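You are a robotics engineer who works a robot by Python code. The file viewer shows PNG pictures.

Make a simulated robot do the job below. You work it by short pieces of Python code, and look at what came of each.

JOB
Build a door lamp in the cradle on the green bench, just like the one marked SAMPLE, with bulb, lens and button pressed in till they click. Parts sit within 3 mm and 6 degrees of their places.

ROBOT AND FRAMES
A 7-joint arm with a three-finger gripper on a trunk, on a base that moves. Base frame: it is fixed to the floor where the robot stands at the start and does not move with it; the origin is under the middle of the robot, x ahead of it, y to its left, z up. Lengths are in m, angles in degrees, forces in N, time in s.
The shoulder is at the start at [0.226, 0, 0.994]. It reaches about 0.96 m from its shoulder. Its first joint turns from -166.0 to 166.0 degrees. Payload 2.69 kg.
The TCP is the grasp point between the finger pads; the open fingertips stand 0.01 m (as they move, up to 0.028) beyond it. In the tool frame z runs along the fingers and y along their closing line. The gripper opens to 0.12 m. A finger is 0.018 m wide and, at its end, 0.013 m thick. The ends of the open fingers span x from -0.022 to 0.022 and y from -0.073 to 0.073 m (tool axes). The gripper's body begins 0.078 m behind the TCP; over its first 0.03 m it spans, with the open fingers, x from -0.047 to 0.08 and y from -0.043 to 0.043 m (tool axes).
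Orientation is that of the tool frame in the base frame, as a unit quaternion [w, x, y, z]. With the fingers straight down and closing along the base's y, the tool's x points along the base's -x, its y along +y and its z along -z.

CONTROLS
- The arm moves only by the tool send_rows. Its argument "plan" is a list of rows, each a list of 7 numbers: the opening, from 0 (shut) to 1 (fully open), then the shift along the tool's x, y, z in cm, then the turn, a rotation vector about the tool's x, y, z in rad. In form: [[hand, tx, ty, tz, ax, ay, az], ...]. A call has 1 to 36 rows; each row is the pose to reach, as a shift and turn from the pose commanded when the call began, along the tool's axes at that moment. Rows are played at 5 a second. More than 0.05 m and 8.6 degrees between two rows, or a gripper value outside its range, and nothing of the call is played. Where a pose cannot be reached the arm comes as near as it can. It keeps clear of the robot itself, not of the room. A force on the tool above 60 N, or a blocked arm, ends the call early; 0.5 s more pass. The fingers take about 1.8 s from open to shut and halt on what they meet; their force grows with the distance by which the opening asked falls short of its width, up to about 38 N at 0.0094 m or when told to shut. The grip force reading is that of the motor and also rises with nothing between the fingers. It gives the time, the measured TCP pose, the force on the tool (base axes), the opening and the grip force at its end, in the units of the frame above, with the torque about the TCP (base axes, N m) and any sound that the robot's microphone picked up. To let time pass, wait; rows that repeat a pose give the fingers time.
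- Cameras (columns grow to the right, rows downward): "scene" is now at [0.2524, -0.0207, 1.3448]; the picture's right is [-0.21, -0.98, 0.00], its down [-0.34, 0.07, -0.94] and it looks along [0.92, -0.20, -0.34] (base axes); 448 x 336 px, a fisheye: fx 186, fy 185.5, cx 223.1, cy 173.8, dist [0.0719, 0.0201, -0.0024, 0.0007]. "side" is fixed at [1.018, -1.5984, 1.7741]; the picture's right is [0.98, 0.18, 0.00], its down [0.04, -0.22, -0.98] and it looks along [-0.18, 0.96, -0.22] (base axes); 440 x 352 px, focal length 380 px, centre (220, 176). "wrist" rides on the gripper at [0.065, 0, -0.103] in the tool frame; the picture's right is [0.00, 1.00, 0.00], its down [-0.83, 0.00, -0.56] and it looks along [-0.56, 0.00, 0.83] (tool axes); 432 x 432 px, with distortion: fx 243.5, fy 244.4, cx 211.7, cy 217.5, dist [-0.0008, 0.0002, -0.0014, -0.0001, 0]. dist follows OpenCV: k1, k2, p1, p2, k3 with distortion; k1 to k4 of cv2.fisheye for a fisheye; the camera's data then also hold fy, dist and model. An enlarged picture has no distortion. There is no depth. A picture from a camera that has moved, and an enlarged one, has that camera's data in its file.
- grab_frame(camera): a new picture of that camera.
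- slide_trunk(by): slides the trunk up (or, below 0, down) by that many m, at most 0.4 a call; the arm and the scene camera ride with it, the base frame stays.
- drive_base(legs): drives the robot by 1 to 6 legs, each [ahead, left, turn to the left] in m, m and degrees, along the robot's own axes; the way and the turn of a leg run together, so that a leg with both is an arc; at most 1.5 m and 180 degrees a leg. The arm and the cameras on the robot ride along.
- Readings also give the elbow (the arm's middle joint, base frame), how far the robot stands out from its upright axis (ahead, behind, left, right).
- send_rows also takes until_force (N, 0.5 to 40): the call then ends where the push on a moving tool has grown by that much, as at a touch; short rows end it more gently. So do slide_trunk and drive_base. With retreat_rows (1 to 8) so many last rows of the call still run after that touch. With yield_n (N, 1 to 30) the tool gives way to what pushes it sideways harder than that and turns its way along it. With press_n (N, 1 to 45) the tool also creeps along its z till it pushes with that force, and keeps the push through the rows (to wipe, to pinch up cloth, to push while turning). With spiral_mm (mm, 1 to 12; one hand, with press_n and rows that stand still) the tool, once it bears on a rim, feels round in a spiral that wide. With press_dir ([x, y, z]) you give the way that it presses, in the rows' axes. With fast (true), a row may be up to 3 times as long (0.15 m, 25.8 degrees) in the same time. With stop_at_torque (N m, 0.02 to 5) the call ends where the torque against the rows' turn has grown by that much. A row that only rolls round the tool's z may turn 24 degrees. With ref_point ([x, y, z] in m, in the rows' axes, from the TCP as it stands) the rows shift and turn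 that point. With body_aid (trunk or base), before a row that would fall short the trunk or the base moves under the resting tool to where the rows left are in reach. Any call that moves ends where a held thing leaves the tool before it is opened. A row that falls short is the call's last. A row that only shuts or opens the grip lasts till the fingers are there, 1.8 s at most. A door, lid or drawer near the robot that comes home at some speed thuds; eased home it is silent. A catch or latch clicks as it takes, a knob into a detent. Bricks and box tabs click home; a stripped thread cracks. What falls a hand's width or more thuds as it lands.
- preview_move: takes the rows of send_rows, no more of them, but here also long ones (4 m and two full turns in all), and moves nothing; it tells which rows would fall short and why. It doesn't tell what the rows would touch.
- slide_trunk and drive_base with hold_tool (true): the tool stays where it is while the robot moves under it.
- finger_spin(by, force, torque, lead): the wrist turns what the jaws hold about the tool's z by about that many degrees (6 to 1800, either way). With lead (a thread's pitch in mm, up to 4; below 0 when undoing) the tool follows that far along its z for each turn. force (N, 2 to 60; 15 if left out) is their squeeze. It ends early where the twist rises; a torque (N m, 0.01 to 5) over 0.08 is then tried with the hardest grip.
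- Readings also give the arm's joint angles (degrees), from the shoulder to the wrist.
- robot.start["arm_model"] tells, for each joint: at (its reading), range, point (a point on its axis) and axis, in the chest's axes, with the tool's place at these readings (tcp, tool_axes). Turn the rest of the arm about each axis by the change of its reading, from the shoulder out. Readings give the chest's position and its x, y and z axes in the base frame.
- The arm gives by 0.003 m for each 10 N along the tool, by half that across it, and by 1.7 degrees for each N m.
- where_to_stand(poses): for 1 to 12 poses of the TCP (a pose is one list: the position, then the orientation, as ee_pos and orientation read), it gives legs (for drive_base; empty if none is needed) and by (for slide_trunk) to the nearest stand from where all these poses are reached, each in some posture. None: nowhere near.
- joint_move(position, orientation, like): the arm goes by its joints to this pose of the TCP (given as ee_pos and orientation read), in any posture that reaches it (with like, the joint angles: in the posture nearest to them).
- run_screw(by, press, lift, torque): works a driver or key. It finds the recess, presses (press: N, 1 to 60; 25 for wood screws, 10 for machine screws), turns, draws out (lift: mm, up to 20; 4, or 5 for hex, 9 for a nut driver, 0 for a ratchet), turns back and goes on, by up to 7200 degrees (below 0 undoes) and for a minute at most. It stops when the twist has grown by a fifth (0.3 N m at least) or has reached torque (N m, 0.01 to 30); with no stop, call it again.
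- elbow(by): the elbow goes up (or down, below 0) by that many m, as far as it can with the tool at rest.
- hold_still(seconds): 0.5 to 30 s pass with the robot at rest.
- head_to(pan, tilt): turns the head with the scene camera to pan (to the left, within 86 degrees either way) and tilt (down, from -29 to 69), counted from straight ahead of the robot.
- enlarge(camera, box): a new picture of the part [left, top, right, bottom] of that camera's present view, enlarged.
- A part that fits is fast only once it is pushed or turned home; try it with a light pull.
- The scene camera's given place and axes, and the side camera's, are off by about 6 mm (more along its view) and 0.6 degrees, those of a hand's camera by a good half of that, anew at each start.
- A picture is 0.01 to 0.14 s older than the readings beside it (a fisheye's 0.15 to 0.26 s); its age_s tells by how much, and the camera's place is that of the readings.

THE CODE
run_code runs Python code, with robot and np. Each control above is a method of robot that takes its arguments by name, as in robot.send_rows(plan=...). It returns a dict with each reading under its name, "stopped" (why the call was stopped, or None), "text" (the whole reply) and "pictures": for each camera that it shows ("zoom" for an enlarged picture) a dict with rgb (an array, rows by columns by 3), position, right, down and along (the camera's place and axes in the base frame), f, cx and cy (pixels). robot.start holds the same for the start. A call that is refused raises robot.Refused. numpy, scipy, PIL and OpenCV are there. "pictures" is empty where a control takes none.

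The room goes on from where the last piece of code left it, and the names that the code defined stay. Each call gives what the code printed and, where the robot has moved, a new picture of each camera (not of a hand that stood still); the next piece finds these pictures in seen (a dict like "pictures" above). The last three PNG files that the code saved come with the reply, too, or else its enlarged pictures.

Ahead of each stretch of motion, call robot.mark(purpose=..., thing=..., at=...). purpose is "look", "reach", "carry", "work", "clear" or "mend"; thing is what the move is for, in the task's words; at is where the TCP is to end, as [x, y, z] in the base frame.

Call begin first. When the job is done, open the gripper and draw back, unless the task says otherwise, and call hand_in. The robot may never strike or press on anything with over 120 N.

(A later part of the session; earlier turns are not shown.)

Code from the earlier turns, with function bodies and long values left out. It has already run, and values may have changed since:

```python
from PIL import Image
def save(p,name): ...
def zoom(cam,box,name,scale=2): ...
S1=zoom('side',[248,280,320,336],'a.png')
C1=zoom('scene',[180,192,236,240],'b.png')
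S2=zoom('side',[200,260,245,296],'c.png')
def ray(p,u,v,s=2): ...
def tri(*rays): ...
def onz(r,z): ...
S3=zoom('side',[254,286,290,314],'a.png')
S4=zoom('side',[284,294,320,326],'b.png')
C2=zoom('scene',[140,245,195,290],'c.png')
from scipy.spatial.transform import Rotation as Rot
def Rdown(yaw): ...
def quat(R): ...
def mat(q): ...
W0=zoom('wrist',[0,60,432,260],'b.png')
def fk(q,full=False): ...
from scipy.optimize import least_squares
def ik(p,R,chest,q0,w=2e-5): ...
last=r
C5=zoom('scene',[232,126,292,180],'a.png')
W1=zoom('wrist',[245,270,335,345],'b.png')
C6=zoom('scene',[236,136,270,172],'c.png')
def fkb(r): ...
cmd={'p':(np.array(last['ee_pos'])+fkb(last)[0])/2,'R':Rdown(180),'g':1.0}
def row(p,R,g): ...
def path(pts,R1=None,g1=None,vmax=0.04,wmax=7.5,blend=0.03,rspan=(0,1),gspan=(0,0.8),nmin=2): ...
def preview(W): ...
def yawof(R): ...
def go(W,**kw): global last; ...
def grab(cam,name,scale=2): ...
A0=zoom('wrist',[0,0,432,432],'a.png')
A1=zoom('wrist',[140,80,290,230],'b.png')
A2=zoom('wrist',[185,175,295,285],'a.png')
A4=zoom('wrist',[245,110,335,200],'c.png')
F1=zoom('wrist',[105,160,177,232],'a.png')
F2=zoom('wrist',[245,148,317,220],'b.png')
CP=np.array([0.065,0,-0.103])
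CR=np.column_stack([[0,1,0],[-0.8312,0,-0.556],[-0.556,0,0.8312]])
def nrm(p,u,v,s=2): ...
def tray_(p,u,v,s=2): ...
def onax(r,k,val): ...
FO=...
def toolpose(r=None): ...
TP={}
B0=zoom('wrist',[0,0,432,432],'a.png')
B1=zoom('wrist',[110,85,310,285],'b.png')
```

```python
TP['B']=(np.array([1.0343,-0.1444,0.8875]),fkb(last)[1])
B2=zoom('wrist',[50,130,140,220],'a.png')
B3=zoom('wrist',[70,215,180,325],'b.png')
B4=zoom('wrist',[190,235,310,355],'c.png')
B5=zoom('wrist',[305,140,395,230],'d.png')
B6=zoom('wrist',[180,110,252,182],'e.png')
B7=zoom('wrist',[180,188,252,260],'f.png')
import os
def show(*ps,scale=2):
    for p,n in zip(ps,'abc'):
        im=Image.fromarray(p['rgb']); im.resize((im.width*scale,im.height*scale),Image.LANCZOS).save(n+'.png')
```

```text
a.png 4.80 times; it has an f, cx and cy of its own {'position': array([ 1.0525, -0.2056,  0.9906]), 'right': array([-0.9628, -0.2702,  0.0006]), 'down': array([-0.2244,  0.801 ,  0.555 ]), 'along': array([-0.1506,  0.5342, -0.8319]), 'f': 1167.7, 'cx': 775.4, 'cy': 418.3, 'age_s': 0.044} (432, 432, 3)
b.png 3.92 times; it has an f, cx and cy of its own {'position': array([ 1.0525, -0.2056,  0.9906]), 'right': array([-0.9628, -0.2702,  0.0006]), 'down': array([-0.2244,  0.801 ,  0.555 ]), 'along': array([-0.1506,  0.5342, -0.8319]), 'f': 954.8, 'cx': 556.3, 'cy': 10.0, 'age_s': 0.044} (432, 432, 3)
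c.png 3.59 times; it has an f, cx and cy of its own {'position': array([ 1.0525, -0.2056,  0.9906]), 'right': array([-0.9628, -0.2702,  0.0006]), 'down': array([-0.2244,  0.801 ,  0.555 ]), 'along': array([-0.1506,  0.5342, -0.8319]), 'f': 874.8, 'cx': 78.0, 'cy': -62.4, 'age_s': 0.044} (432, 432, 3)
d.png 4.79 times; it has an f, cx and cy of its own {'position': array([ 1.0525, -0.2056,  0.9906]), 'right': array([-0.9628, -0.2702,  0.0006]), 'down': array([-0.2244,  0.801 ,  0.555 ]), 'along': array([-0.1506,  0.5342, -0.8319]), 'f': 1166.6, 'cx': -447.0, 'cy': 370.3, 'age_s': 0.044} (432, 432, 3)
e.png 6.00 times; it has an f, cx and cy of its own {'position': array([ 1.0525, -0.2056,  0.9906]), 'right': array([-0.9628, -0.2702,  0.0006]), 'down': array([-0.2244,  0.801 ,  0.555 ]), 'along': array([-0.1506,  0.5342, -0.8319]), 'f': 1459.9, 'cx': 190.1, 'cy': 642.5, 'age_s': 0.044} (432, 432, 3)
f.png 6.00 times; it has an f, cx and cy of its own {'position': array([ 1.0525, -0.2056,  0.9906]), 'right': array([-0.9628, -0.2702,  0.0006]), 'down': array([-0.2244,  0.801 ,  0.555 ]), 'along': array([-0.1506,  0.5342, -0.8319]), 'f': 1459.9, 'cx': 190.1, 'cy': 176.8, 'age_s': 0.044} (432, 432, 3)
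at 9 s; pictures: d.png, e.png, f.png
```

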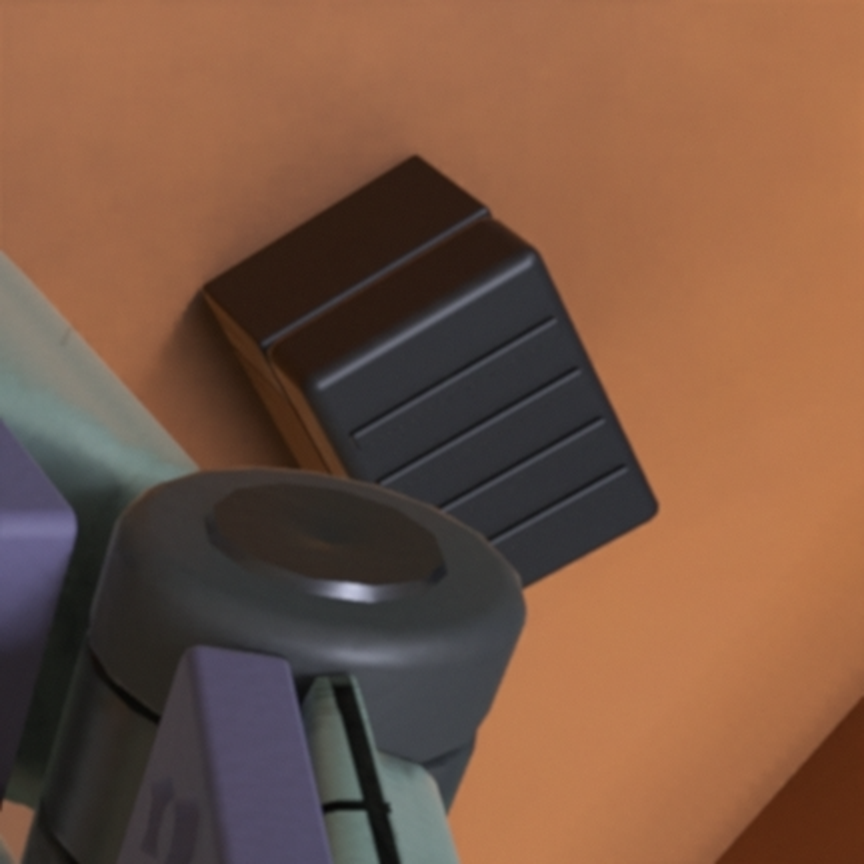

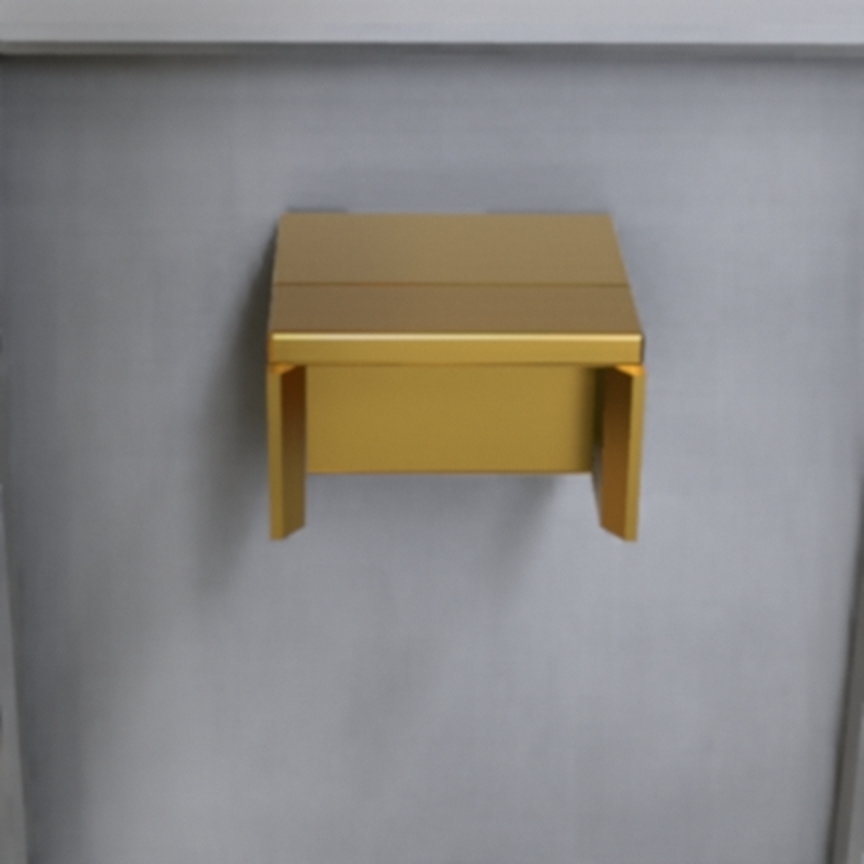

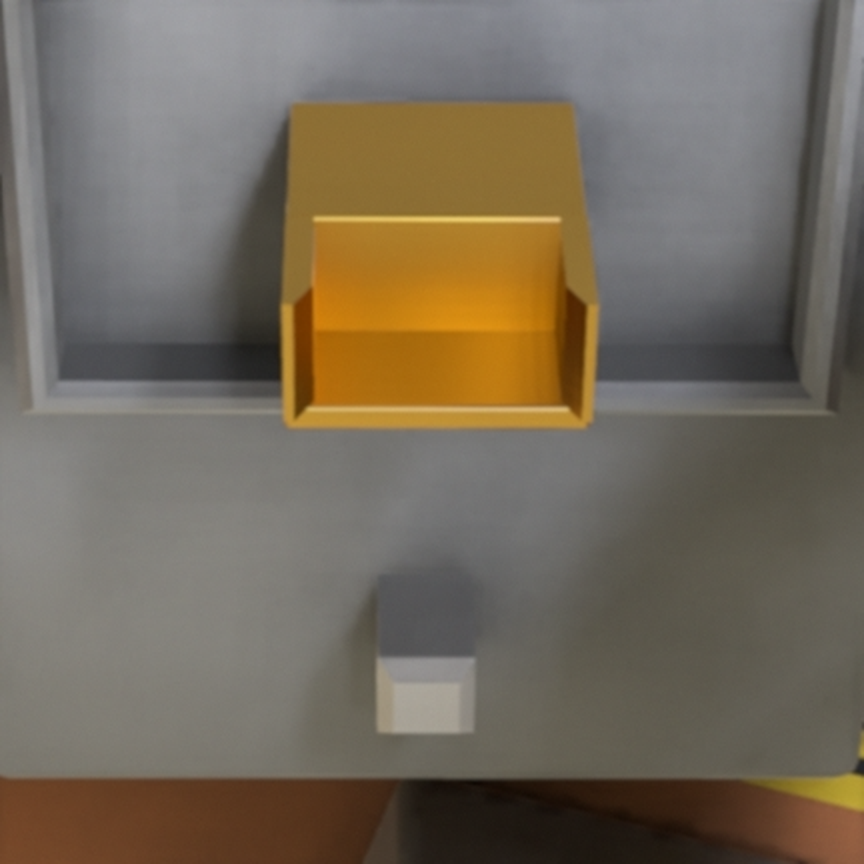

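```python
show(B2,B3,B4)
```

```text
at 9 s; pictures: a.png, b.png, c.png
```

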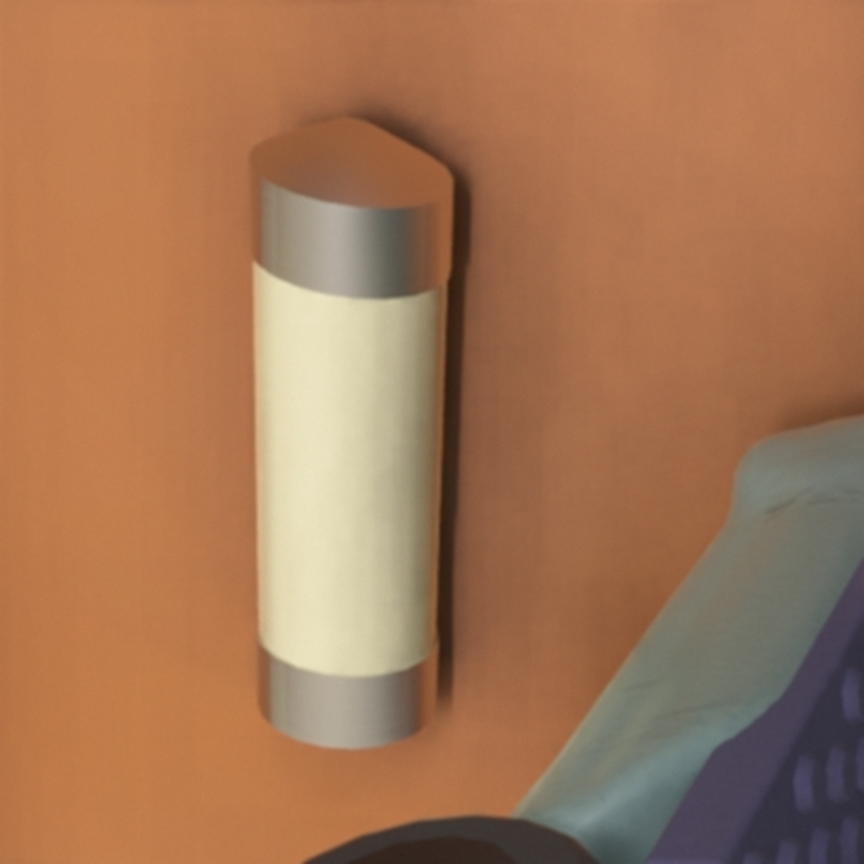

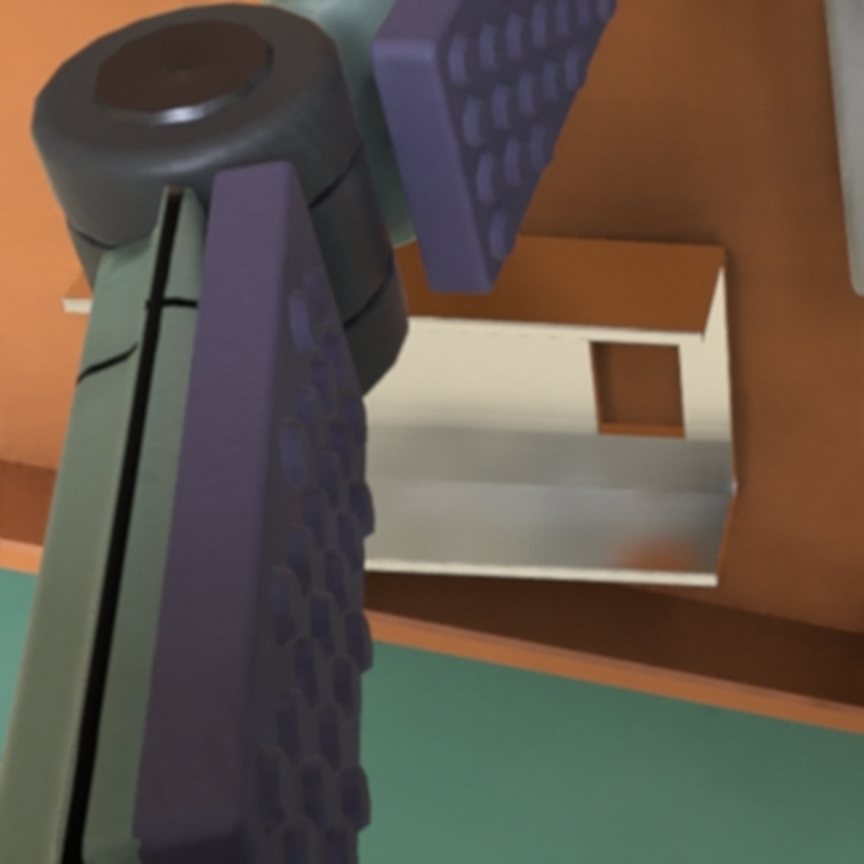

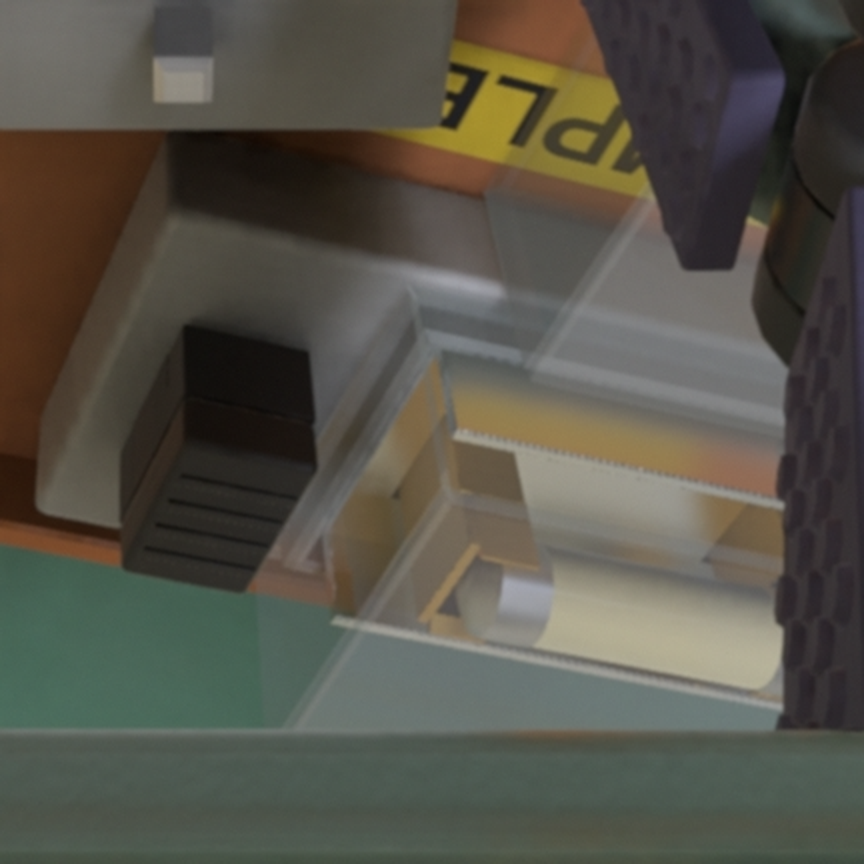

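```python
def camR(p): 
    M=np.column_stack([p['right'],p['down'],p['along']]); U,_,V=np.linalg.svd(M); return U@V
def orth(M):
    U,_,V=np.linalg.svd(M); return U@V
CR=orth(CR)
TP['0']=(np.array([0.4484,-0.2153,1.0717]),Rdown(180)); TP['1']=(np.array([0.6468,-0.2922,1.0715]),Rdown(180))
FIX={'s':(S1['position'],camR(S1)),'c0':(C1['position'],camR(C1)),'c1':(C5['position'],camR(C5))}
PAR={};PRI={}
def par(n,v,s=None):
    PAR[n]=np.atleast_1d(np.array(v,float)); 
    if s is not None: PRI[n]=(PAR[n].copy(),np.broadcast_to(np.array(s,float),PAR[n].shape).copy())
for k in FIX: par('cam_'+k,np.zeros(6),[.008]*3+[.012]*3)
par('mount',np.zeros(6),[.003]*3+[.006]*3)
def addtool(k,pose=None,sp=.0006,sr=.002):
    if pose is not None: TP[k]=pose
    TP[k]=(TP[k][0],orth(TP[k][1])); par('t_'+k,np.zeros(6),[sp]*3+[sr]*3)
for k in list(TP): addtool(k,sp=.002 if k=='0' else .0006)
def rv(v): return Rot.from_rotvec(v).as_matrix()
def tool(k,P=PAR):
    if k=='T': return np.zeros(3),np.eye(3)
    d=P['t_'+k]; return TP[k][0]+d[:3],rv(d[3:])@TP[k][1]
def cam(k,P=PAR):
    if k in FIX: d=P['cam_'+k]; return FIX[k][0]+d[:3],rv(d[3:])@FIX[k][1]
    p,R=tool(k,P);m=P['mount']; return p+R@(CP+m[:3]),R@rv(m[3:])@CR
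def cray(k,pic,u,v,s=2):
    o,R=cam(k);d=R@nrm(pic,u,v,s); return o,d/np.linalg.norm(d)
def proj(k,pic,X,s=2):
    o,R=cam(k);c=(np.atleast_2d(X)-o)@R
    return np.c_[(c[:,0]/c[:,2]*pic['f']+pic['cx']+.5)*s-.5,(c[:,1]/c[:,2]*pic['f']+pic['cy']+.5)*s-.5]
OBS=[]
def obs(name,fn,*views):
    for v in views: OBS.append((name,fn,v[0],v[1],v[2],v[3] if len(v)>3 else 2.0))
def free(name,*views):
    if name not in PAR: par(name,tri(*[cray(v[0],v[1],*v[2]) for v in views])[0])
    obs(name,lambda P,n=name:P[n],*views)
def body(P,n,u,v,z):
    x,y,z0,a=P[n];c,s=np.cos(a),np.sin(a); return np.array([x+u*c+v*s,y+u*s-v*c,z0+z])
def solve(verbose=True,only=None):
    names=list(PAR) if only is None else only;sz=[len(PAR[n]) for n in names];ix=np.r_[0,np.cumsum(sz)]
    def un(x): 
        P=dict(PAR);P.update({n:x[ix[i]:ix[i+1]] for i,n in enumerate(names)});return P
    N=[nrm(o[3],*o[4])[:2] for o in OBS];ks={o[2] for o in OBS}
    def f(x):
        P=un(x);C={k:cam(k,P) for k in ks};res=[]
        for o,n in zip(OBS,N):
            c=(o[1](P)-C[o[2]][0])@C[o[2]][1];res.append((c[:2]/c[2]-n)*o[3]['f']*2/o[5])
        for n,(m,s) in PRI.items(): res.append((P[n]-m)/s)
        return np.concatenate(res)
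    s=least_squares(f,np.concatenate([PAR[n] for n in names]),x_scale=0.001,loss='soft_l1',f_scale=2,max_nfev=25)
    PAR.update(un(s.x))
    e=s.fun[:2*len(OBS)].reshape(-1,2)
    print('rms',np.sqrt((e**2).mean()))
    if verbose:
        for o,ee in zip(OBS,e):
            if np.abs(ee).max()>2: print('  out',o[0],o[2],o[4],(ee*o[5]).round(1))
# fingers
par('tipz',[0.025],0.003);par('tip120',[0.010],0.0005);par('padw',[0.0],0.0003);par('fx',[0.0],0.0003)
for i,(p,uv,x,y) in enumerate(FO):
    sg=1 if i%2==0 else -1
    obs('fing',lambda P,x=x,y=y,sg=sg:np.array([x+sg*P['fx'][0],y+np.sign(y)*P['padw'][0],P['tip120'][0] if abs(y)>.05 else P['tipz'][0]]),('T',p,uv,2 if p is W0 else 5))
par('H0',[1.032,-0.144,0.866,np.radians(285.3)]);par('hd',[.048,.025,.014]);par('clip',[.012,.023,.015,.007,.018,.018,.008]);par('stemd',[-.034,.0025,.006,.0017,.008]);par('rim',[.031,.020,.003])
def Hc(n,su,sv,z=0): return lambda P:body(P,n,su*P['hd'][0],sv*P['hd'][1],-z*P['hd'][2])
obs('hc',Hc('H0',1,-1),('B',B1,(235,60),3),('A',A1,(188,14),3),('s',S4,(270,503),4),('1',W1,(132,598),3))
obs('hc',Hc('H0',1,1),('B',B1,(695,61),3),('A',A1,(579,14),3),('s',S1,(420,468),3),('c1',C5,(739,459),3),('1',W1,(97,465),3),('c0',C1,(706,347),3))
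obs('hc',Hc('H0',-1,1),('B',B1,(612,724),3),('A',A1,(546,674),3),('s',S1,(356,311),3),('c1',C5,(386,482),3),('1',W1,(546,397),3),('c0',C1,(428,428),3))
obs('hc',Hc('H0',-1,-1),('B',B1,(295,724),3),('A',A1,(239,674),3),('s',S1,(492,305),3),('c1',C5,(340,371),3),('1',W1,(559,532),3),('c0',C1,(364,350),3))
obs('hb',Hc('H0',1,1,1),('s',S1,(420,501),3),('c1',C5,(729,496),3),('1',W1,(91,420),3)); obs('hb',Hc('H0',1,-1,1),('s',S4,(268,566),4))
def Cl(n,side,which,sv,zi): return lambda P:body(P,n,P['clip'][0]+side*P['clip'][which],sv*P['clip'][3],P['clip'][zi] if zi else 0)
for args,b,a in [((1,1,-1,0),(B6,(281,213)),(332,124)),((1,1,1,0),(B6,(611,213)),(434,124)),((1,1,-1,5),(B6,(269,335)),(325,147)),((1,1,1,5),(B6,(644,335)),(439,147)),((1,2,-1,4),(B6,(271,540)),(326,212)),((1,2,1,4),(B6,(637,541)),(438,212)),
   ((-1,2,-1,0),(B7,(291,104)),(341,411)),((-1,2,1,0),(B7,(574,104)),(434,411)),((-1,2,-1,4),(B7,(281,304)),(335,453)),((-1,2,1,4),(B7,(599,304)),(438,453)),((-1,1,-1,5),(B7,(284,428)),(338,502)),((-1,1,1,5),(B7,(593,428)),(436,502))]:
    obs('clip',Cl('H0',*args),('B',)+b,('A',A1,a))
def St(n,su,sv,lev): return lambda P:body(P,n,P['stemd'][0]+su*P['stemd'][3 if lev==2 else 1],sv*P['stemd'][3 if lev==2 else 1],[0,P['stemd'][2],P['stemd'][4]][lev])
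for args,uv in [((1,-1,0),(378,574)),((1,1,0),(472,574)),((1,-1,1),(377,657)),((1,1,1),(475,657)),((1,-1,2),(393,683)),((1,1,2),(460,683)),((-1,-1,2),(393,733)),((-1,1,2),(459,733))]: obs('stem',St('H0',*args),('B',B7,uv))
obs('stem',St('H0',0,0,2),('A',A2,(178,114)),('s',S3,(719,456),3),('c1',C6,(586,350),3),('1',W1,(504,509)))
def Ri(n,su,sv): return lambda P:body(P,n,P['clip'][0]+su*P['rim'][0],sv*P['rim'][1],P['rim'][2])
for args,b,a in [((1,-1),(273,108),(222,54)),((1,1),(656,108),(543,54)),((-1,-1),(313,591),(254,520)),((-1,1),(601,591),(523,520))]: obs('rim',Ri('H0',*args),('B',B1,b),('A',A1,a))
par('BT',[0.957,-0.16,0.852,np.radians(315)]);par('bd',[.011,.007,.016])
def Bt(n,su,sv,t): return lambda P:body(P,n,su*P['bd'][0],sv*P['bd'][1],t*P['bd'][2])
obs('bt',Bt('BT',1,-1,0),('A',A4,(376,229)),('B',B5,(203,289)));obs('bt',Bt('BT',1,1,0),('A',A4,(513,127)),('B',B5,(416,154)),('s',S1,(249,455)))
obs('bt',Bt('BT',1,-1,1),('A',A4,(422,272),4),('B',B5,(310,387),6),('s',S3,(396,648),4),('c1',C5,(643,571)),('1',W1,(261,319)))
obs('bt',Bt('BT',1,1,1),('A',A4,(566,171),4),('B',B5,(538,252),6),('c1',C5,(687,594)),('1',W1,(214,291)))
obs('bt',Bt('BT',-1,1,1),('A',A4,(678,369),4),('B',B5,(662,514),6),('s',S3,(248,626),4),('c1',C5,(637,635)),('1',W1,(288,236)))
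obs('bt',Bt('BT',-1,-1,1),('s',S3,(299,595),4),('1',W1,(335,261)))
par('RF',[1.08,-0.05,0.852,np.radians(190)]);par('rd',[.028,.017,.013])
def Rf(n,su,sv,t): return lambda P:body(P,n,su*P['rd'][0],sv*P['rd'][1],t*P['rd'][2])
obs('rf',Rf('RF',-1,-1,1),('A',F1,(49,462),3),('B',B3,(64,299)),('s',S4,(481,211),3),('c1',C6,(411,142)),('1',W1,(585,693)))
obs('rf',Rf('RF',1,-1,1),('A',F1,(752,500),3),('B',B3,(703,332)),('s',S4,(199,211),3),('c1',C6,(448,286)),('1',W1,(588,560)))
obs('rf',Rf('RF',-1,-1,0),('A',F1,(98,390),3),('s',S4,(480,262),3));obs('rf',Rf('RF',1,-1,0),('A',F1,(774,430),3),('B',B3,(724,247)),('s',S4,(198,263),3))
obs('rf',Rf('RF',1,1,1),('A',F1,(765,837),3),('B',B3,(717,586)),('s',S4,(168,118),3),('c1',C6,(292,288)),('1',W1,(745,543)))
obs('rf',Rf('RF',-1,1,1),('s',S4,(444,118),3),('c1',C6,(263,145)),('1',W1,(733,680)))
free('tr_mm',('A',A0,(777,213)),('s',S1,(62,463)))
free('tr_pp',('A',A0,(140,441)),('B',B0,(52,556)),('s',S1,(792,255)),('c1',C6,(249,44)))
free('tr_mp',('s',S3,(118,196),3),('c0',C1,(156,655)),('c1',C6,(94,715)))
free('tr_pm',('s',S1,(797,563)),('c1',C5,(791,227)))
par('CRD',[0.71,0.08,0.868,np.radians(270)]);par('cd',[.068,.045,.018]);par('bl',[.053,.030,.004])
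def Cp(su,sv,t=0): return lambda P:body(P,'CRD',su*P['cd'][0],sv*P['cd'][1],-t*P['cd'][2])
def Bl(su,sv,t=1): return lambda P:body(P,'CRD',su*P['bl'][0],sv*P['bl'][1],t*P['bl'][2])
obs('cp',Cp(1,1),('s',S2,(169,476)),('c0',C2,(731,509)),('A',A0,(857,636),3));obs('cp',Cp(1,1,1),('s',S2,(169,545),3),('c0',C2,(735,571),3))
obs('cp',Cp(1,-1),('c0',C2,(732,196)));obs('cp',Cp(-1,-1),('s',S2,(626,251)));obs('cp',Cp(-1,1),('s',S2,(290,217)))
obs('bl',Bl(1,1),('s',S2,(239,434)),('c0',C2,(654,450)),('A',A0,(830,651),3));obs('bl',Bl(1,-1),('s',S2,(485,459)),('c0',C2,(661,237)))
obs('bl',Bl(-1,-1),('s',S2,(560,258)));obs('bl',Bl(-1,1),('s',S2,(329,236)))
obs('bl',Bl(1,1,0),('s',S2,(239,448)),('c0',C2,(654,465)));obs('bl',Bl(1,-1,0),('s',S2,(484,474)))
import time;t=time.time();solve();print(time.time()-t)
def rep(*ns):
    for n in ns: print(n,PAR[n],round(np.degrees(PAR[n][3]),2) if len(PAR[n])==4 else '')
rep(*PAR)
p,R=tool('B');print('housing in tool',R.T@(PAR['H0'][:3]-p),yawof(R))
```

```text
rms 0.5220449971806566
  out fing T (625, 475) [-1.3  4.8]
  out bt s (249, 455) [-4.3  0.9]
5.157718896865845
cam_s [ 0.0011 -0.0051  0.0019 -0.0034 -0.0067  0.0017] 
cam_c0 [ 0.009  -0.0028 -0.0014 -0.0023 -0.0017 -0.0095] 
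cam_c1 [ 0.0063  0.002  -0.0108 -0.0044 -0.007  -0.0127] 
mount [ 0.002  -0.0003 -0.0013 -0.0005 -0.0045 -0.007 ] 
t_A [-0.0001 -0.0004  0.     -0.0004 -0.0006 -0.0003] 
t_B [ 0.      0.0001 -0.0002  0.0009  0.0011  0.0011] 
t_0 [ 0.  0. -0. -0. -0. -0.] 
t_1 [-0.      0.0003  0.0002 -0.0007  0.0001  0.0011] 
tipz [0.0245] 
tip120 [0.01] 
padw [0.0001] 
fx [0.0001] 
H0 [ 1.032  -0.1466  0.8677  4.9832] 285.52
hd [0.0476 0.0248 0.0125] 
clip [0.0118 0.0229 0.0155 0.0068 0.0179 0.0169 0.1633] 
stemd [-0.0353  0.0025  0.0069  0.0017  0.008 ] 
rim [0.0316 0.0204 0.003 ] 
BT [ 0.9568 -0.1705  0.8538  5.6622] 324.42
bd [0.0107 0.0068 0.0147] 
RF [ 1.0792 -0.062   0.854   3.3416] 191.46
rd [0.0279 0.0171 0.0117] 
tr_mm [ 0.9023 -0.2136  0.8637] 
tr_pp [ 1.1497 -0.0328  0.8633] 
tr_mp [ 0.9097 -0.0238  0.8628] 
tr_pm [ 1.1418 -0.2237  0.8641] 
CRD [0.7133 0.0759 0.8665 4.6966] 269.1
cd [0.0691 0.0446 0.0186] 
bl [0.0526 0.0305 0.0043] 
housing in tool [0.0016 0.0028 0.0197] 285.38554652889763
at 9 s; pictures: none, as the robot has not moved
```

```python
R=cmd['R'];p=cmd['p']+R@np.array([0.001,0.0028,-0.0004])
robot.mark(purpose='reach',thing='door lamp housing',at=list(map(float,p)))
W=[(cmd['p']+(p-cmd['p'])*f,R,g/0.12) for f,g in [(0.6,0.062),(1,0.056),(1,0.05),(1,0.044),(1,0.044)]]
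r=go(W)
G1=zoom('wrist',[110,85,310,285],'a.png')
W=path([[p[0],p[1],0.99],[0.80,0.03,1.0],[0.7133,0.077,0.945]],Rdown(269.1),blend=0.07,rspan=(0.15,0.9))
print(len(W)); preview(W)
```

```text
time: 11.0 | ee_pos: [1.0325, -0.1457, 0.8877] | orientation: [0.001, 0.795, -0.606, -0.001] | ft_force: [-0.4, 0.3, 0.0] | mean force: [-0.27, 0.19, -0.1] | ft_torque: [-0.01, -0.01, -0.01] | gripper_width: 0.0499 | grip_force: 20.4 | joint angles: [-30.1, 103.3, 87.9, 71.7, 77.9, 96.2, 32.2]
  ['mean force: [-0.27, 0.19, -0.1]', 'elbow: [0.7476, 0.0683, 1.0779]', "joints allow a turn about the tool's z of: [140.0, -210.0]", 'chest position: [0.3251, -0.0757, 0.9931]'] stopped: None
  cmd [ 1.0316 -0.1462  0.8884] 285.3 fk [ 1.0318 -0.1463  0.8872] 285.31 [-0.0023  0.0004 -1.    ] meas yaw 285.37 [-0.0028 -0.0004 -1.    ]
a.png 2.16 times; it has an f, cx and cy of its own {'position': array([ 1.0505, -0.2064,  0.9918]), 'right': array([-0.9628, -0.2703,  0.001 ]), 'down': array([-0.224 ,  0.8001,  0.5564]), 'along': array([-0.1511,  0.5355, -0.831 ]), 'f': 525.3, 'cx': 219.6, 'cy': 285.3, 'age_s': 0.031} (432, 432, 3)
17
every row is in reach
at 11 s; pictures: scene, wrist, side, a.png
```

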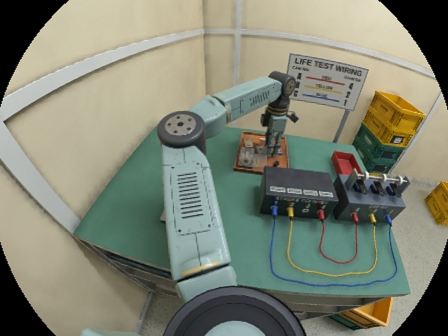

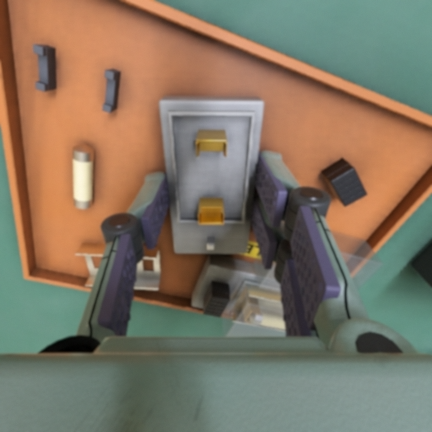

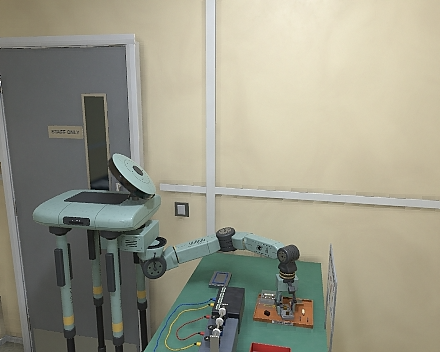

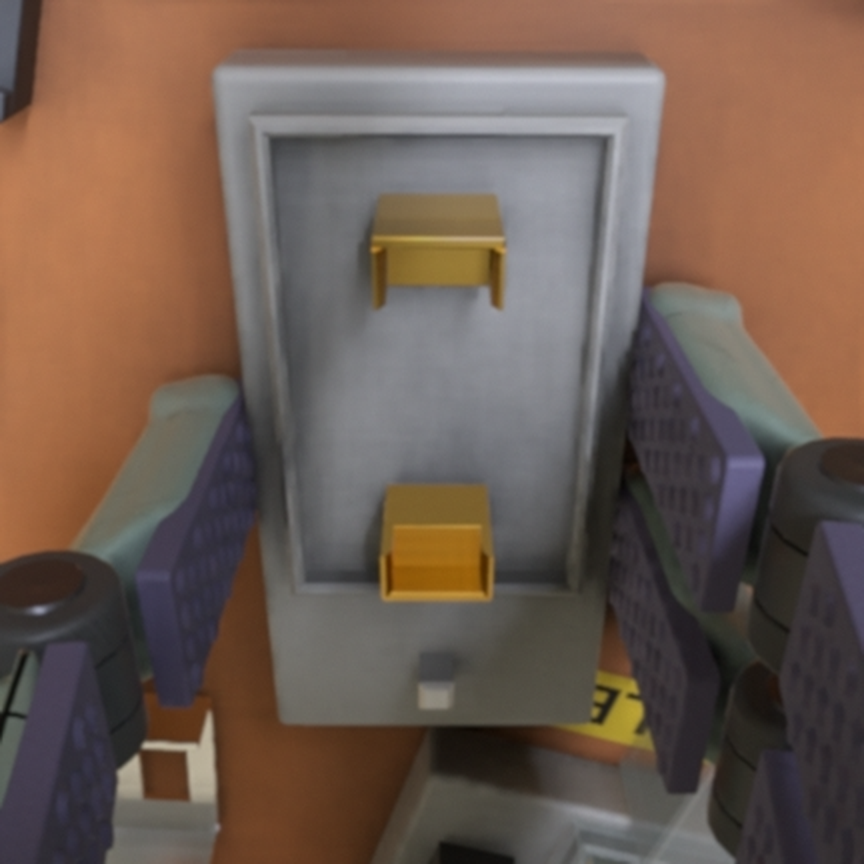

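```python
robot.mark(purpose='carry',thing='door lamp housing',at=[0.7133,0.077,0.945])
r=go(W)
D0=zoom('wrist',[0,0,432,432],'a.png')
D1=zoom('wrist',[125,30,300,205],'b.png')
S10=zoom('side',[185,240,260,300],'c.png')
```

```text
time: 14.7 | ee_pos: [0.7142, 0.0769, 0.9443] | orientation: [0.0, -0.701, 0.713, 0.001] | ft_force: [-0.1, 0.5, -1.2] | ft_torque: [0.01, 0.02, -0.01] | gripper_width: 0.0499 | grip_force: 20.4 | joint angles: [-96.1, 104.1, 63.5, 128.6, 62.1, 100.7, 52.3]
  ['elbow: [0.4218, 0.2734, 1.0987]', "joints allow a turn about the tool's z of: [120.0, -40.0]", 'chest position: [0.3251, -0.0757, 0.9935]'] stopped: None
  cmd [0.7133 0.077  0.945 ] 269.1 fk [0.7138 0.0771 0.9443] 269.2 [ 0.0009  0.0002 -1.    ] meas yaw 269.03 [-0.0014  0.0014 -1.    ]
a.png 1.00 times; it has an f, cx and cy of its own {'position': array([0.7138, 0.0131, 1.0487]), 'right': array([-0.9999,  0.0116, -0.0007]), 'down': array([0.0092, 0.8306, 0.5569]), 'along': array([ 0.0071,  0.5568, -0.8306]), 'f': 242.7, 'cx': 211.4, 'cy': 216.5, 'age_s': 0.04} (432, 432, 3)
b.png 2.47 times; it has an f, cx and cy of its own {'position': array([0.7138, 0.0131, 1.0487]), 'right': array([-0.9999,  0.0116, -0.0007]), 'down': array([0.0092, 0.8306, 0.5569]), 'along': array([ 0.0071,  0.5568, -0.8306]), 'f': 601.1, 'cx': 214.0, 'cy': 461.1, 'age_s': 0.04} (432, 432, 3)
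c.png 5.87 times; it has an f, cx and cy of its own {'position': array([ 1.018 , -1.5984,  1.7741]), 'right': array([0.9832, 0.1824, 0.    ]), 'down': array([ 0.0401, -0.2161, -0.9755]), 'along': array([-0.1779,  0.9592, -0.2198]), 'f': 2227.0, 'cx': 205.3, 'cy': -375.5, 'age_s': 0.041} (352, 440, 3)
at 15 s; pictures: scene, wrist, side, a.png, b.png, c.png
```

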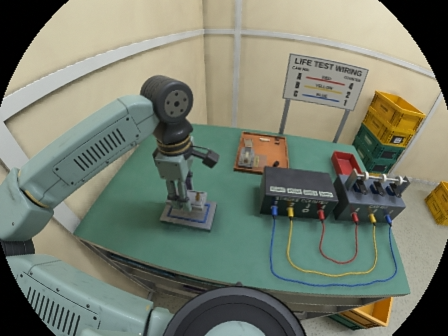

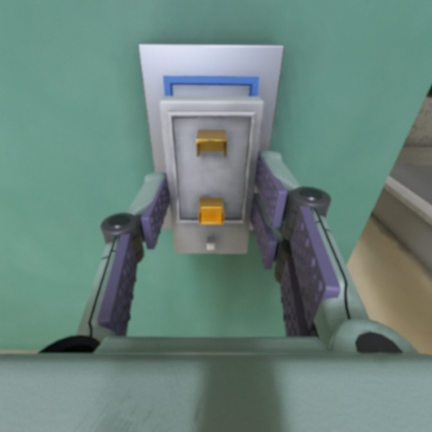

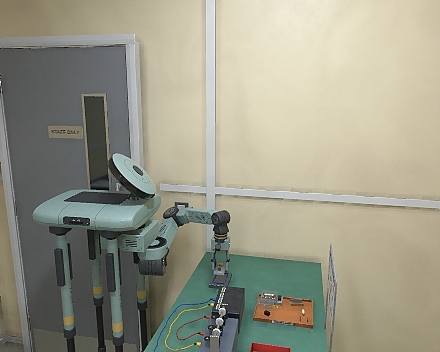

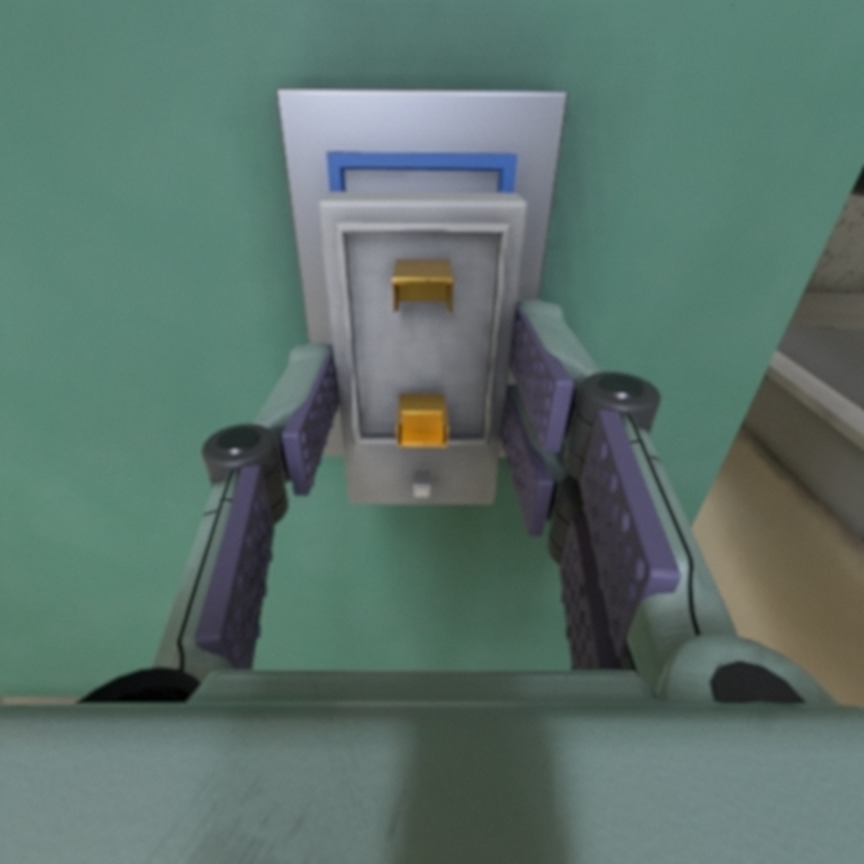

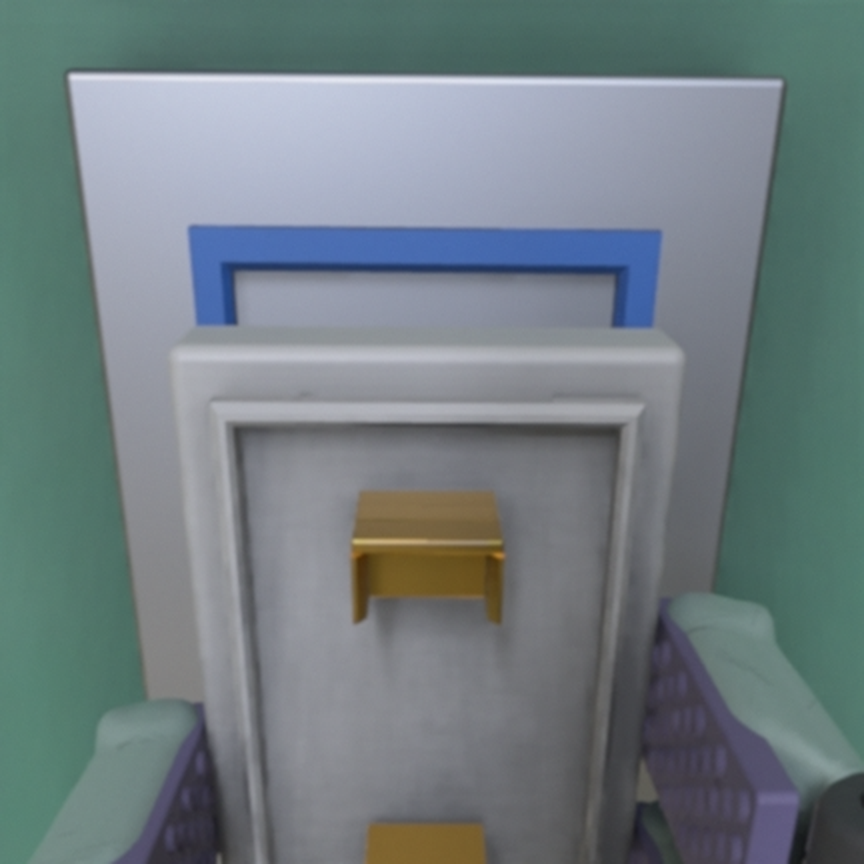

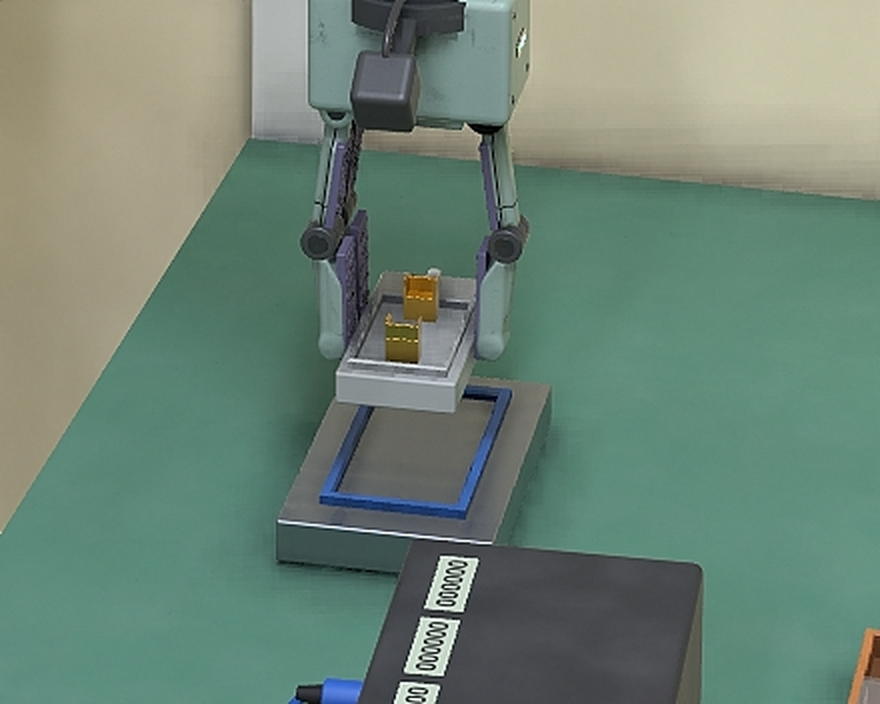

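```python
def tp(): 
    pf,Rf=fkb(last); return (np.array(last['ee_pos'])*0.35+(pf+[0,0,0.0004])*0.65), orth(Rf+mat(last['orientation']))
addtool('D',tp())
C7=zoom('scene',[155,175,222,236],'a.png')
C8=zoom('scene',[244,148,278,178],'b.png')
D2=zoom('wrist',[150,165,270,285],'c.png')
```

```text
a.png 6.25 times; it has an f, cx and cy of its own {'position': array([ 0.4399, -0.0611,  1.3046]), 'right': array([ 0.172 , -0.9851,  0.    ]), 'down': array([-0.6965, -0.1216, -0.7072]), 'along': array([ 0.6966,  0.1216, -0.7071]), 'f': 1162.5, 'cx': 454.4, 'cy': 12.0, 'age_s': 0.197} (448, 448, 3)
b.png 8.98 times; it has an f, cx and cy of its own {'position': array([ 0.4399, -0.0611,  1.3046]), 'right': array([ 0.172 , -0.9851,  0.    ]), 'down': array([-0.6965, -0.1216, -0.7072]), 'along': array([ 0.6966,  0.1216, -0.7071]), 'f': 1671.2, 'cx': -124.0, 'cy': 324.0, 'age_s': 0.197} (448, 448, 3)
c.png 3.60 times; it has an f, cx and cy of its own {'position': array([0.7138, 0.0131, 1.0487]), 'right': array([-0.9999,  0.0116, -0.0007]), 'down': array([0.0092, 0.8306, 0.5569]), 'along': array([ 0.0071,  0.5568, -0.8306]), 'f': 876.0, 'cx': 221.9, 'cy': 188.7, 'age_s': 0.04} (432, 432, 3)
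at 15 s; pictures: a.png, b.png, c.png
```

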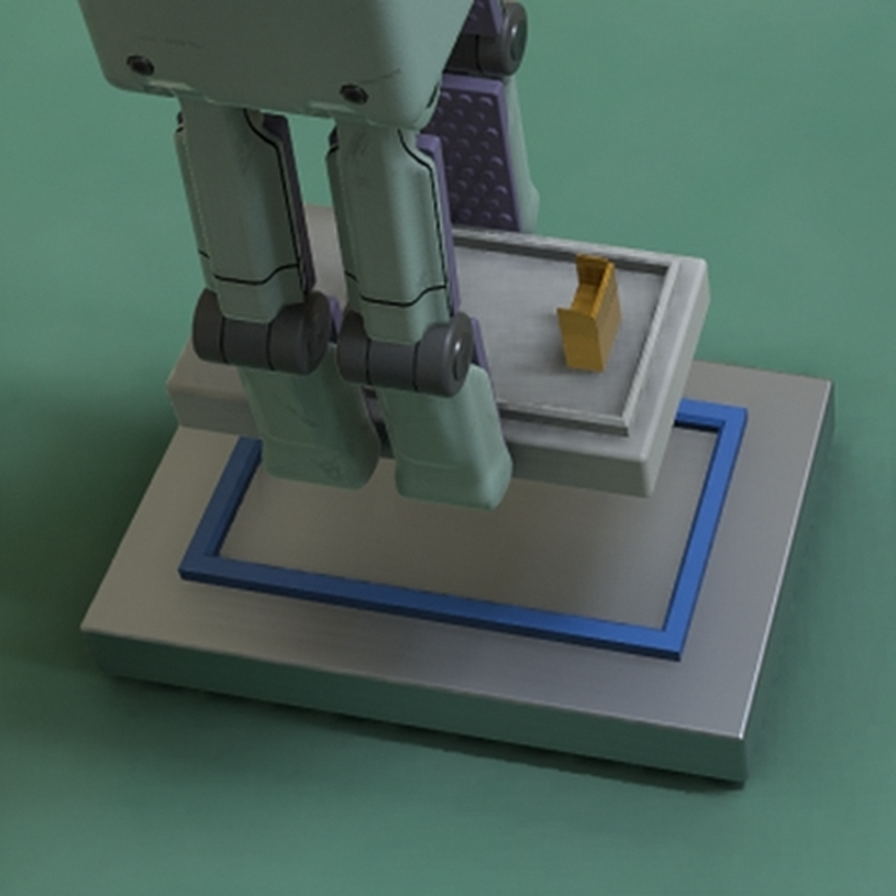

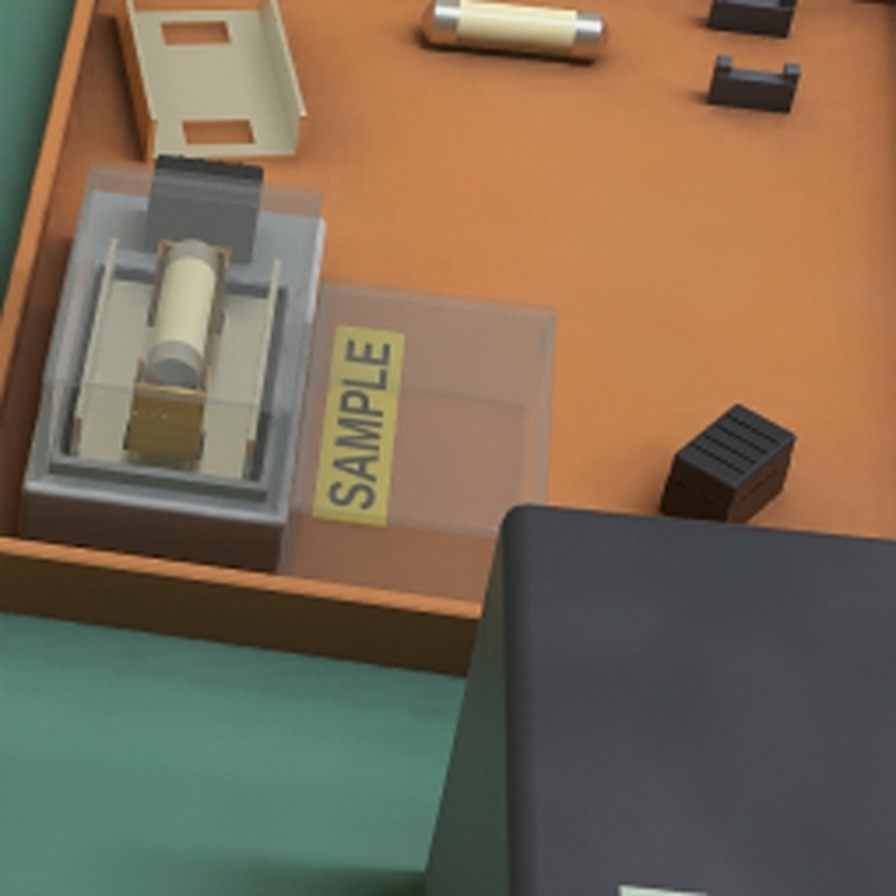

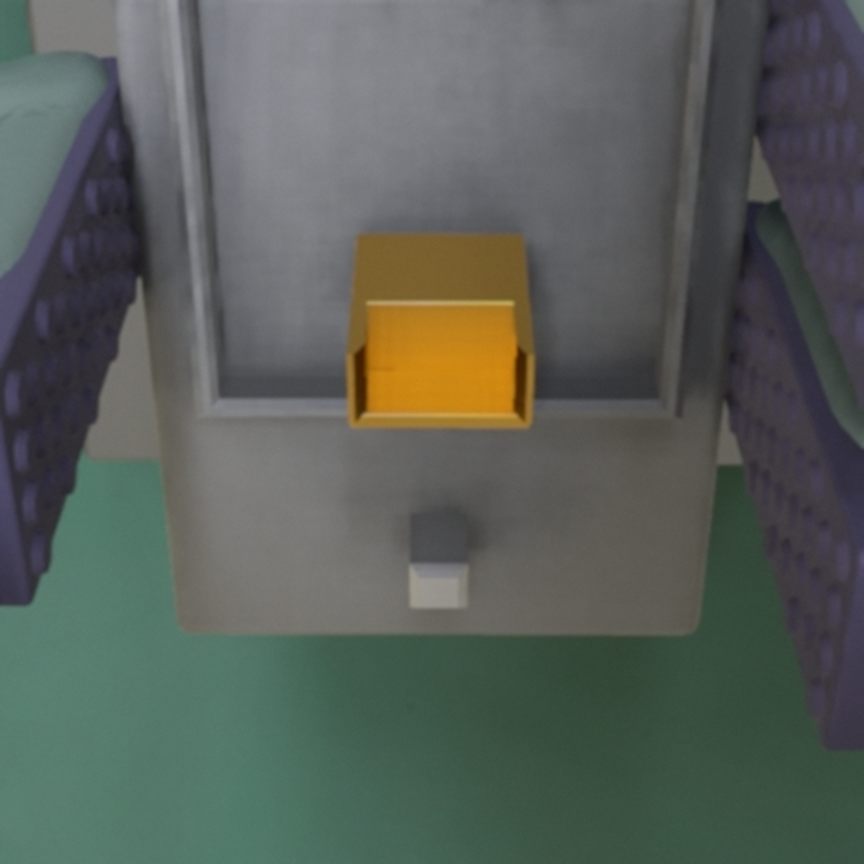

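```python
obs('cp',Cp(1,-1),('D',D1,(66,72),3),('c1',C7,(835,380)));obs('cp',Cp(1,1),('D',D1,(787,80),3),('c1',C7,(743,738)));obs('cp',Cp(-1,1),('c1',C7,(80,630)));obs('cp',Cp(-1,-1),('D',D2,(87,460),3))
obs('cp',Cp(1,1,1),('c1',C7,(745,783),3))
obs('bl',Bl(1,-1),('D',D1,(189,227)),('c1',C7,(747,408)));obs('bl',Bl(1,1),('D',D1,(661,232)),('c1',C7,(680,650)));obs('bl',Bl(-1,1),('c1',C7,(178,569)));obs('bl',Bl(1,1,0),('c1',C7,(680,661)));obs('bl',Bl(-1,1,0),('c1',C7,(184,579)))
par('H1',[0.714,0.076,0.925,np.radians(269.1)])
obs('hc',Hc('H1',1,-1),('D',D1,(170,351),3),('c1',C7,(707,258),3),('s',S10,(457,384),3))
obs('hc',Hc('H1',1,1),('D',D1,(686,352),3),('c1',C7,(646,462),3),('s',S10,(336,372),3))
obs('hc',Hc('H1',-1,1),('D',D2,(699,635),4),('c1',C7,(165,383),3));obs('hc',Hc('H1',-1,-1),('D',D2,(178,634),4),('s',S10,(385,271),3))
obs('hb',Hc('H1',1,1,1),('c1',C7,(650,498),3),('s',S10,(336,402),3));obs('hb',Hc('H1',1,-1,1),('s',S10,(456,413),3));obs('hb',Hc('H1',-1,1,1),('c1',C7,(181,426),3))
for args,pic,uv in [((1,1,-1,0),D1,(361,491)),((1,1,1,0),D1,(494,491)),((1,1,-1,5),D1,(352,541)),((1,1,1,5),D1,(504,541)),((1,2,-1,4),D1,(353,623)),((1,2,1,4),D1,(502,624)),((-1,2,-1,0),D2,(358,235)),((-1,2,1,0),D2,(524,235)),((-1,2,-1,4),D2,(347,355)),((-1,2,1,4),D2,(535,355)),((-1,1,-1,5),D2,(349,428)),((-1,1,1,5),D2,(532,428))]:
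    obs('clip',Cl('H1',*args),('D',pic,uv))
obs('stem',St('H1',1,-1,1),('D',D2,(410,563)));obs('stem',St('H1',1,1,1),('D',D2,(468,563)))
solve();rep('mount','t_A','t_B','t_D','H0','H1','hd','clip','stemd','rim','CRD','cd','bl','RF','rd','BT','bd')
p,R=tool('D');print('housing in tool',R.T@(PAR['H1'][:3]-p),yawof(R),p)
def loc(n,X):
    x,y,z0,a=PAR[n];d=np.array(X)-[x,y,z0];c,s=np.cos(a),np.sin(a);return np.array([d[0]*c+d[1]*s,d[0]*s-d[1]*c,d[2]])
zc=PAR['CRD'][2]
for uv,z in [((222,262),.004),((627,266),.004),((235,270),0),((614,274),0)]: print(loc('CRD',onz(cray('D',D1,*uv),zc+z)))
for uv,z in [((204,555),.004),((665,630),.004),((724,420),.004),((220,555),0)]: print(loc('CRD',onz(cray('c1',C7,*uv),zc+z)))
```

```text
rms 1.994128249145334
  out fing T (625, 475) [-1.3  4.6]
  out clip B (593, 428) [-4.2  0.5]
  out bt s (249, 455) [-4.1  0.7]
  out cp c1 (80, 630) [-0.2 -4. ]
  out hc c1 (707, 258) [-2.6  6.1]
  out hc c1 (165, 383) [-1.7  6.6]
  out hc s (385, 271) [112.9   6.3]
mount [ 0.0021 -0.0004 -0.0013 -0.0016 -0.0057 -0.0069] 
t_A [ 0.     -0.0005 -0.0001 -0.0005 -0.0014 -0.0004] 
t_B [ 0.0001  0.0002 -0.0001  0.0013  0.0001  0.0011] 
t_D [-0.0002 -0.      0.0002  0.0009  0.0031  0.0005] 
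H0 [ 1.0322 -0.1468  0.8683  4.9831] 285.51
H1 [0.7137 0.0761 0.925  4.6995] 269.26
hd [0.0474 0.0246 0.0127] 
clip [0.0117 0.0228 0.0155 0.0068 0.0177 0.0167 0.2203] 
stemd [-0.0353  0.0025  0.0069  0.0017  0.008 ] 
rim [0.0315 0.0203 0.0029] 
CRD [0.7137 0.0764 0.8662 4.6972] 269.13
cd [0.0697 0.0448 0.0183] 
bl [0.0533 0.0305 0.0042] 
RF [ 1.0793 -0.0625  0.8546  3.341 ] 191.42
rd [0.0279 0.0171 0.0117] 
BT [ 0.9571 -0.1705  0.8542  5.6603] 324.31
bd [0.0107 0.0068 0.0146] 
housing in tool [ 0.0009 -0.      0.0198] 269.1384665851515 [0.7137 0.077  0.9448]
[ 0.0496 -0.0268  0.004 ]
[0.0495 0.0263 0.004 ]
[ 0.0483 -0.0257  0.    ]
[0.0482 0.0252 0.    ]
[-0.0495  0.0266  0.004 ]
[0.049  0.0265 0.004 ]
[ 0.0489 -0.0264  0.004 ]
[-0.048   0.0237  0.    ]
at 15 s; pictures: none, as the robot has not moved
```

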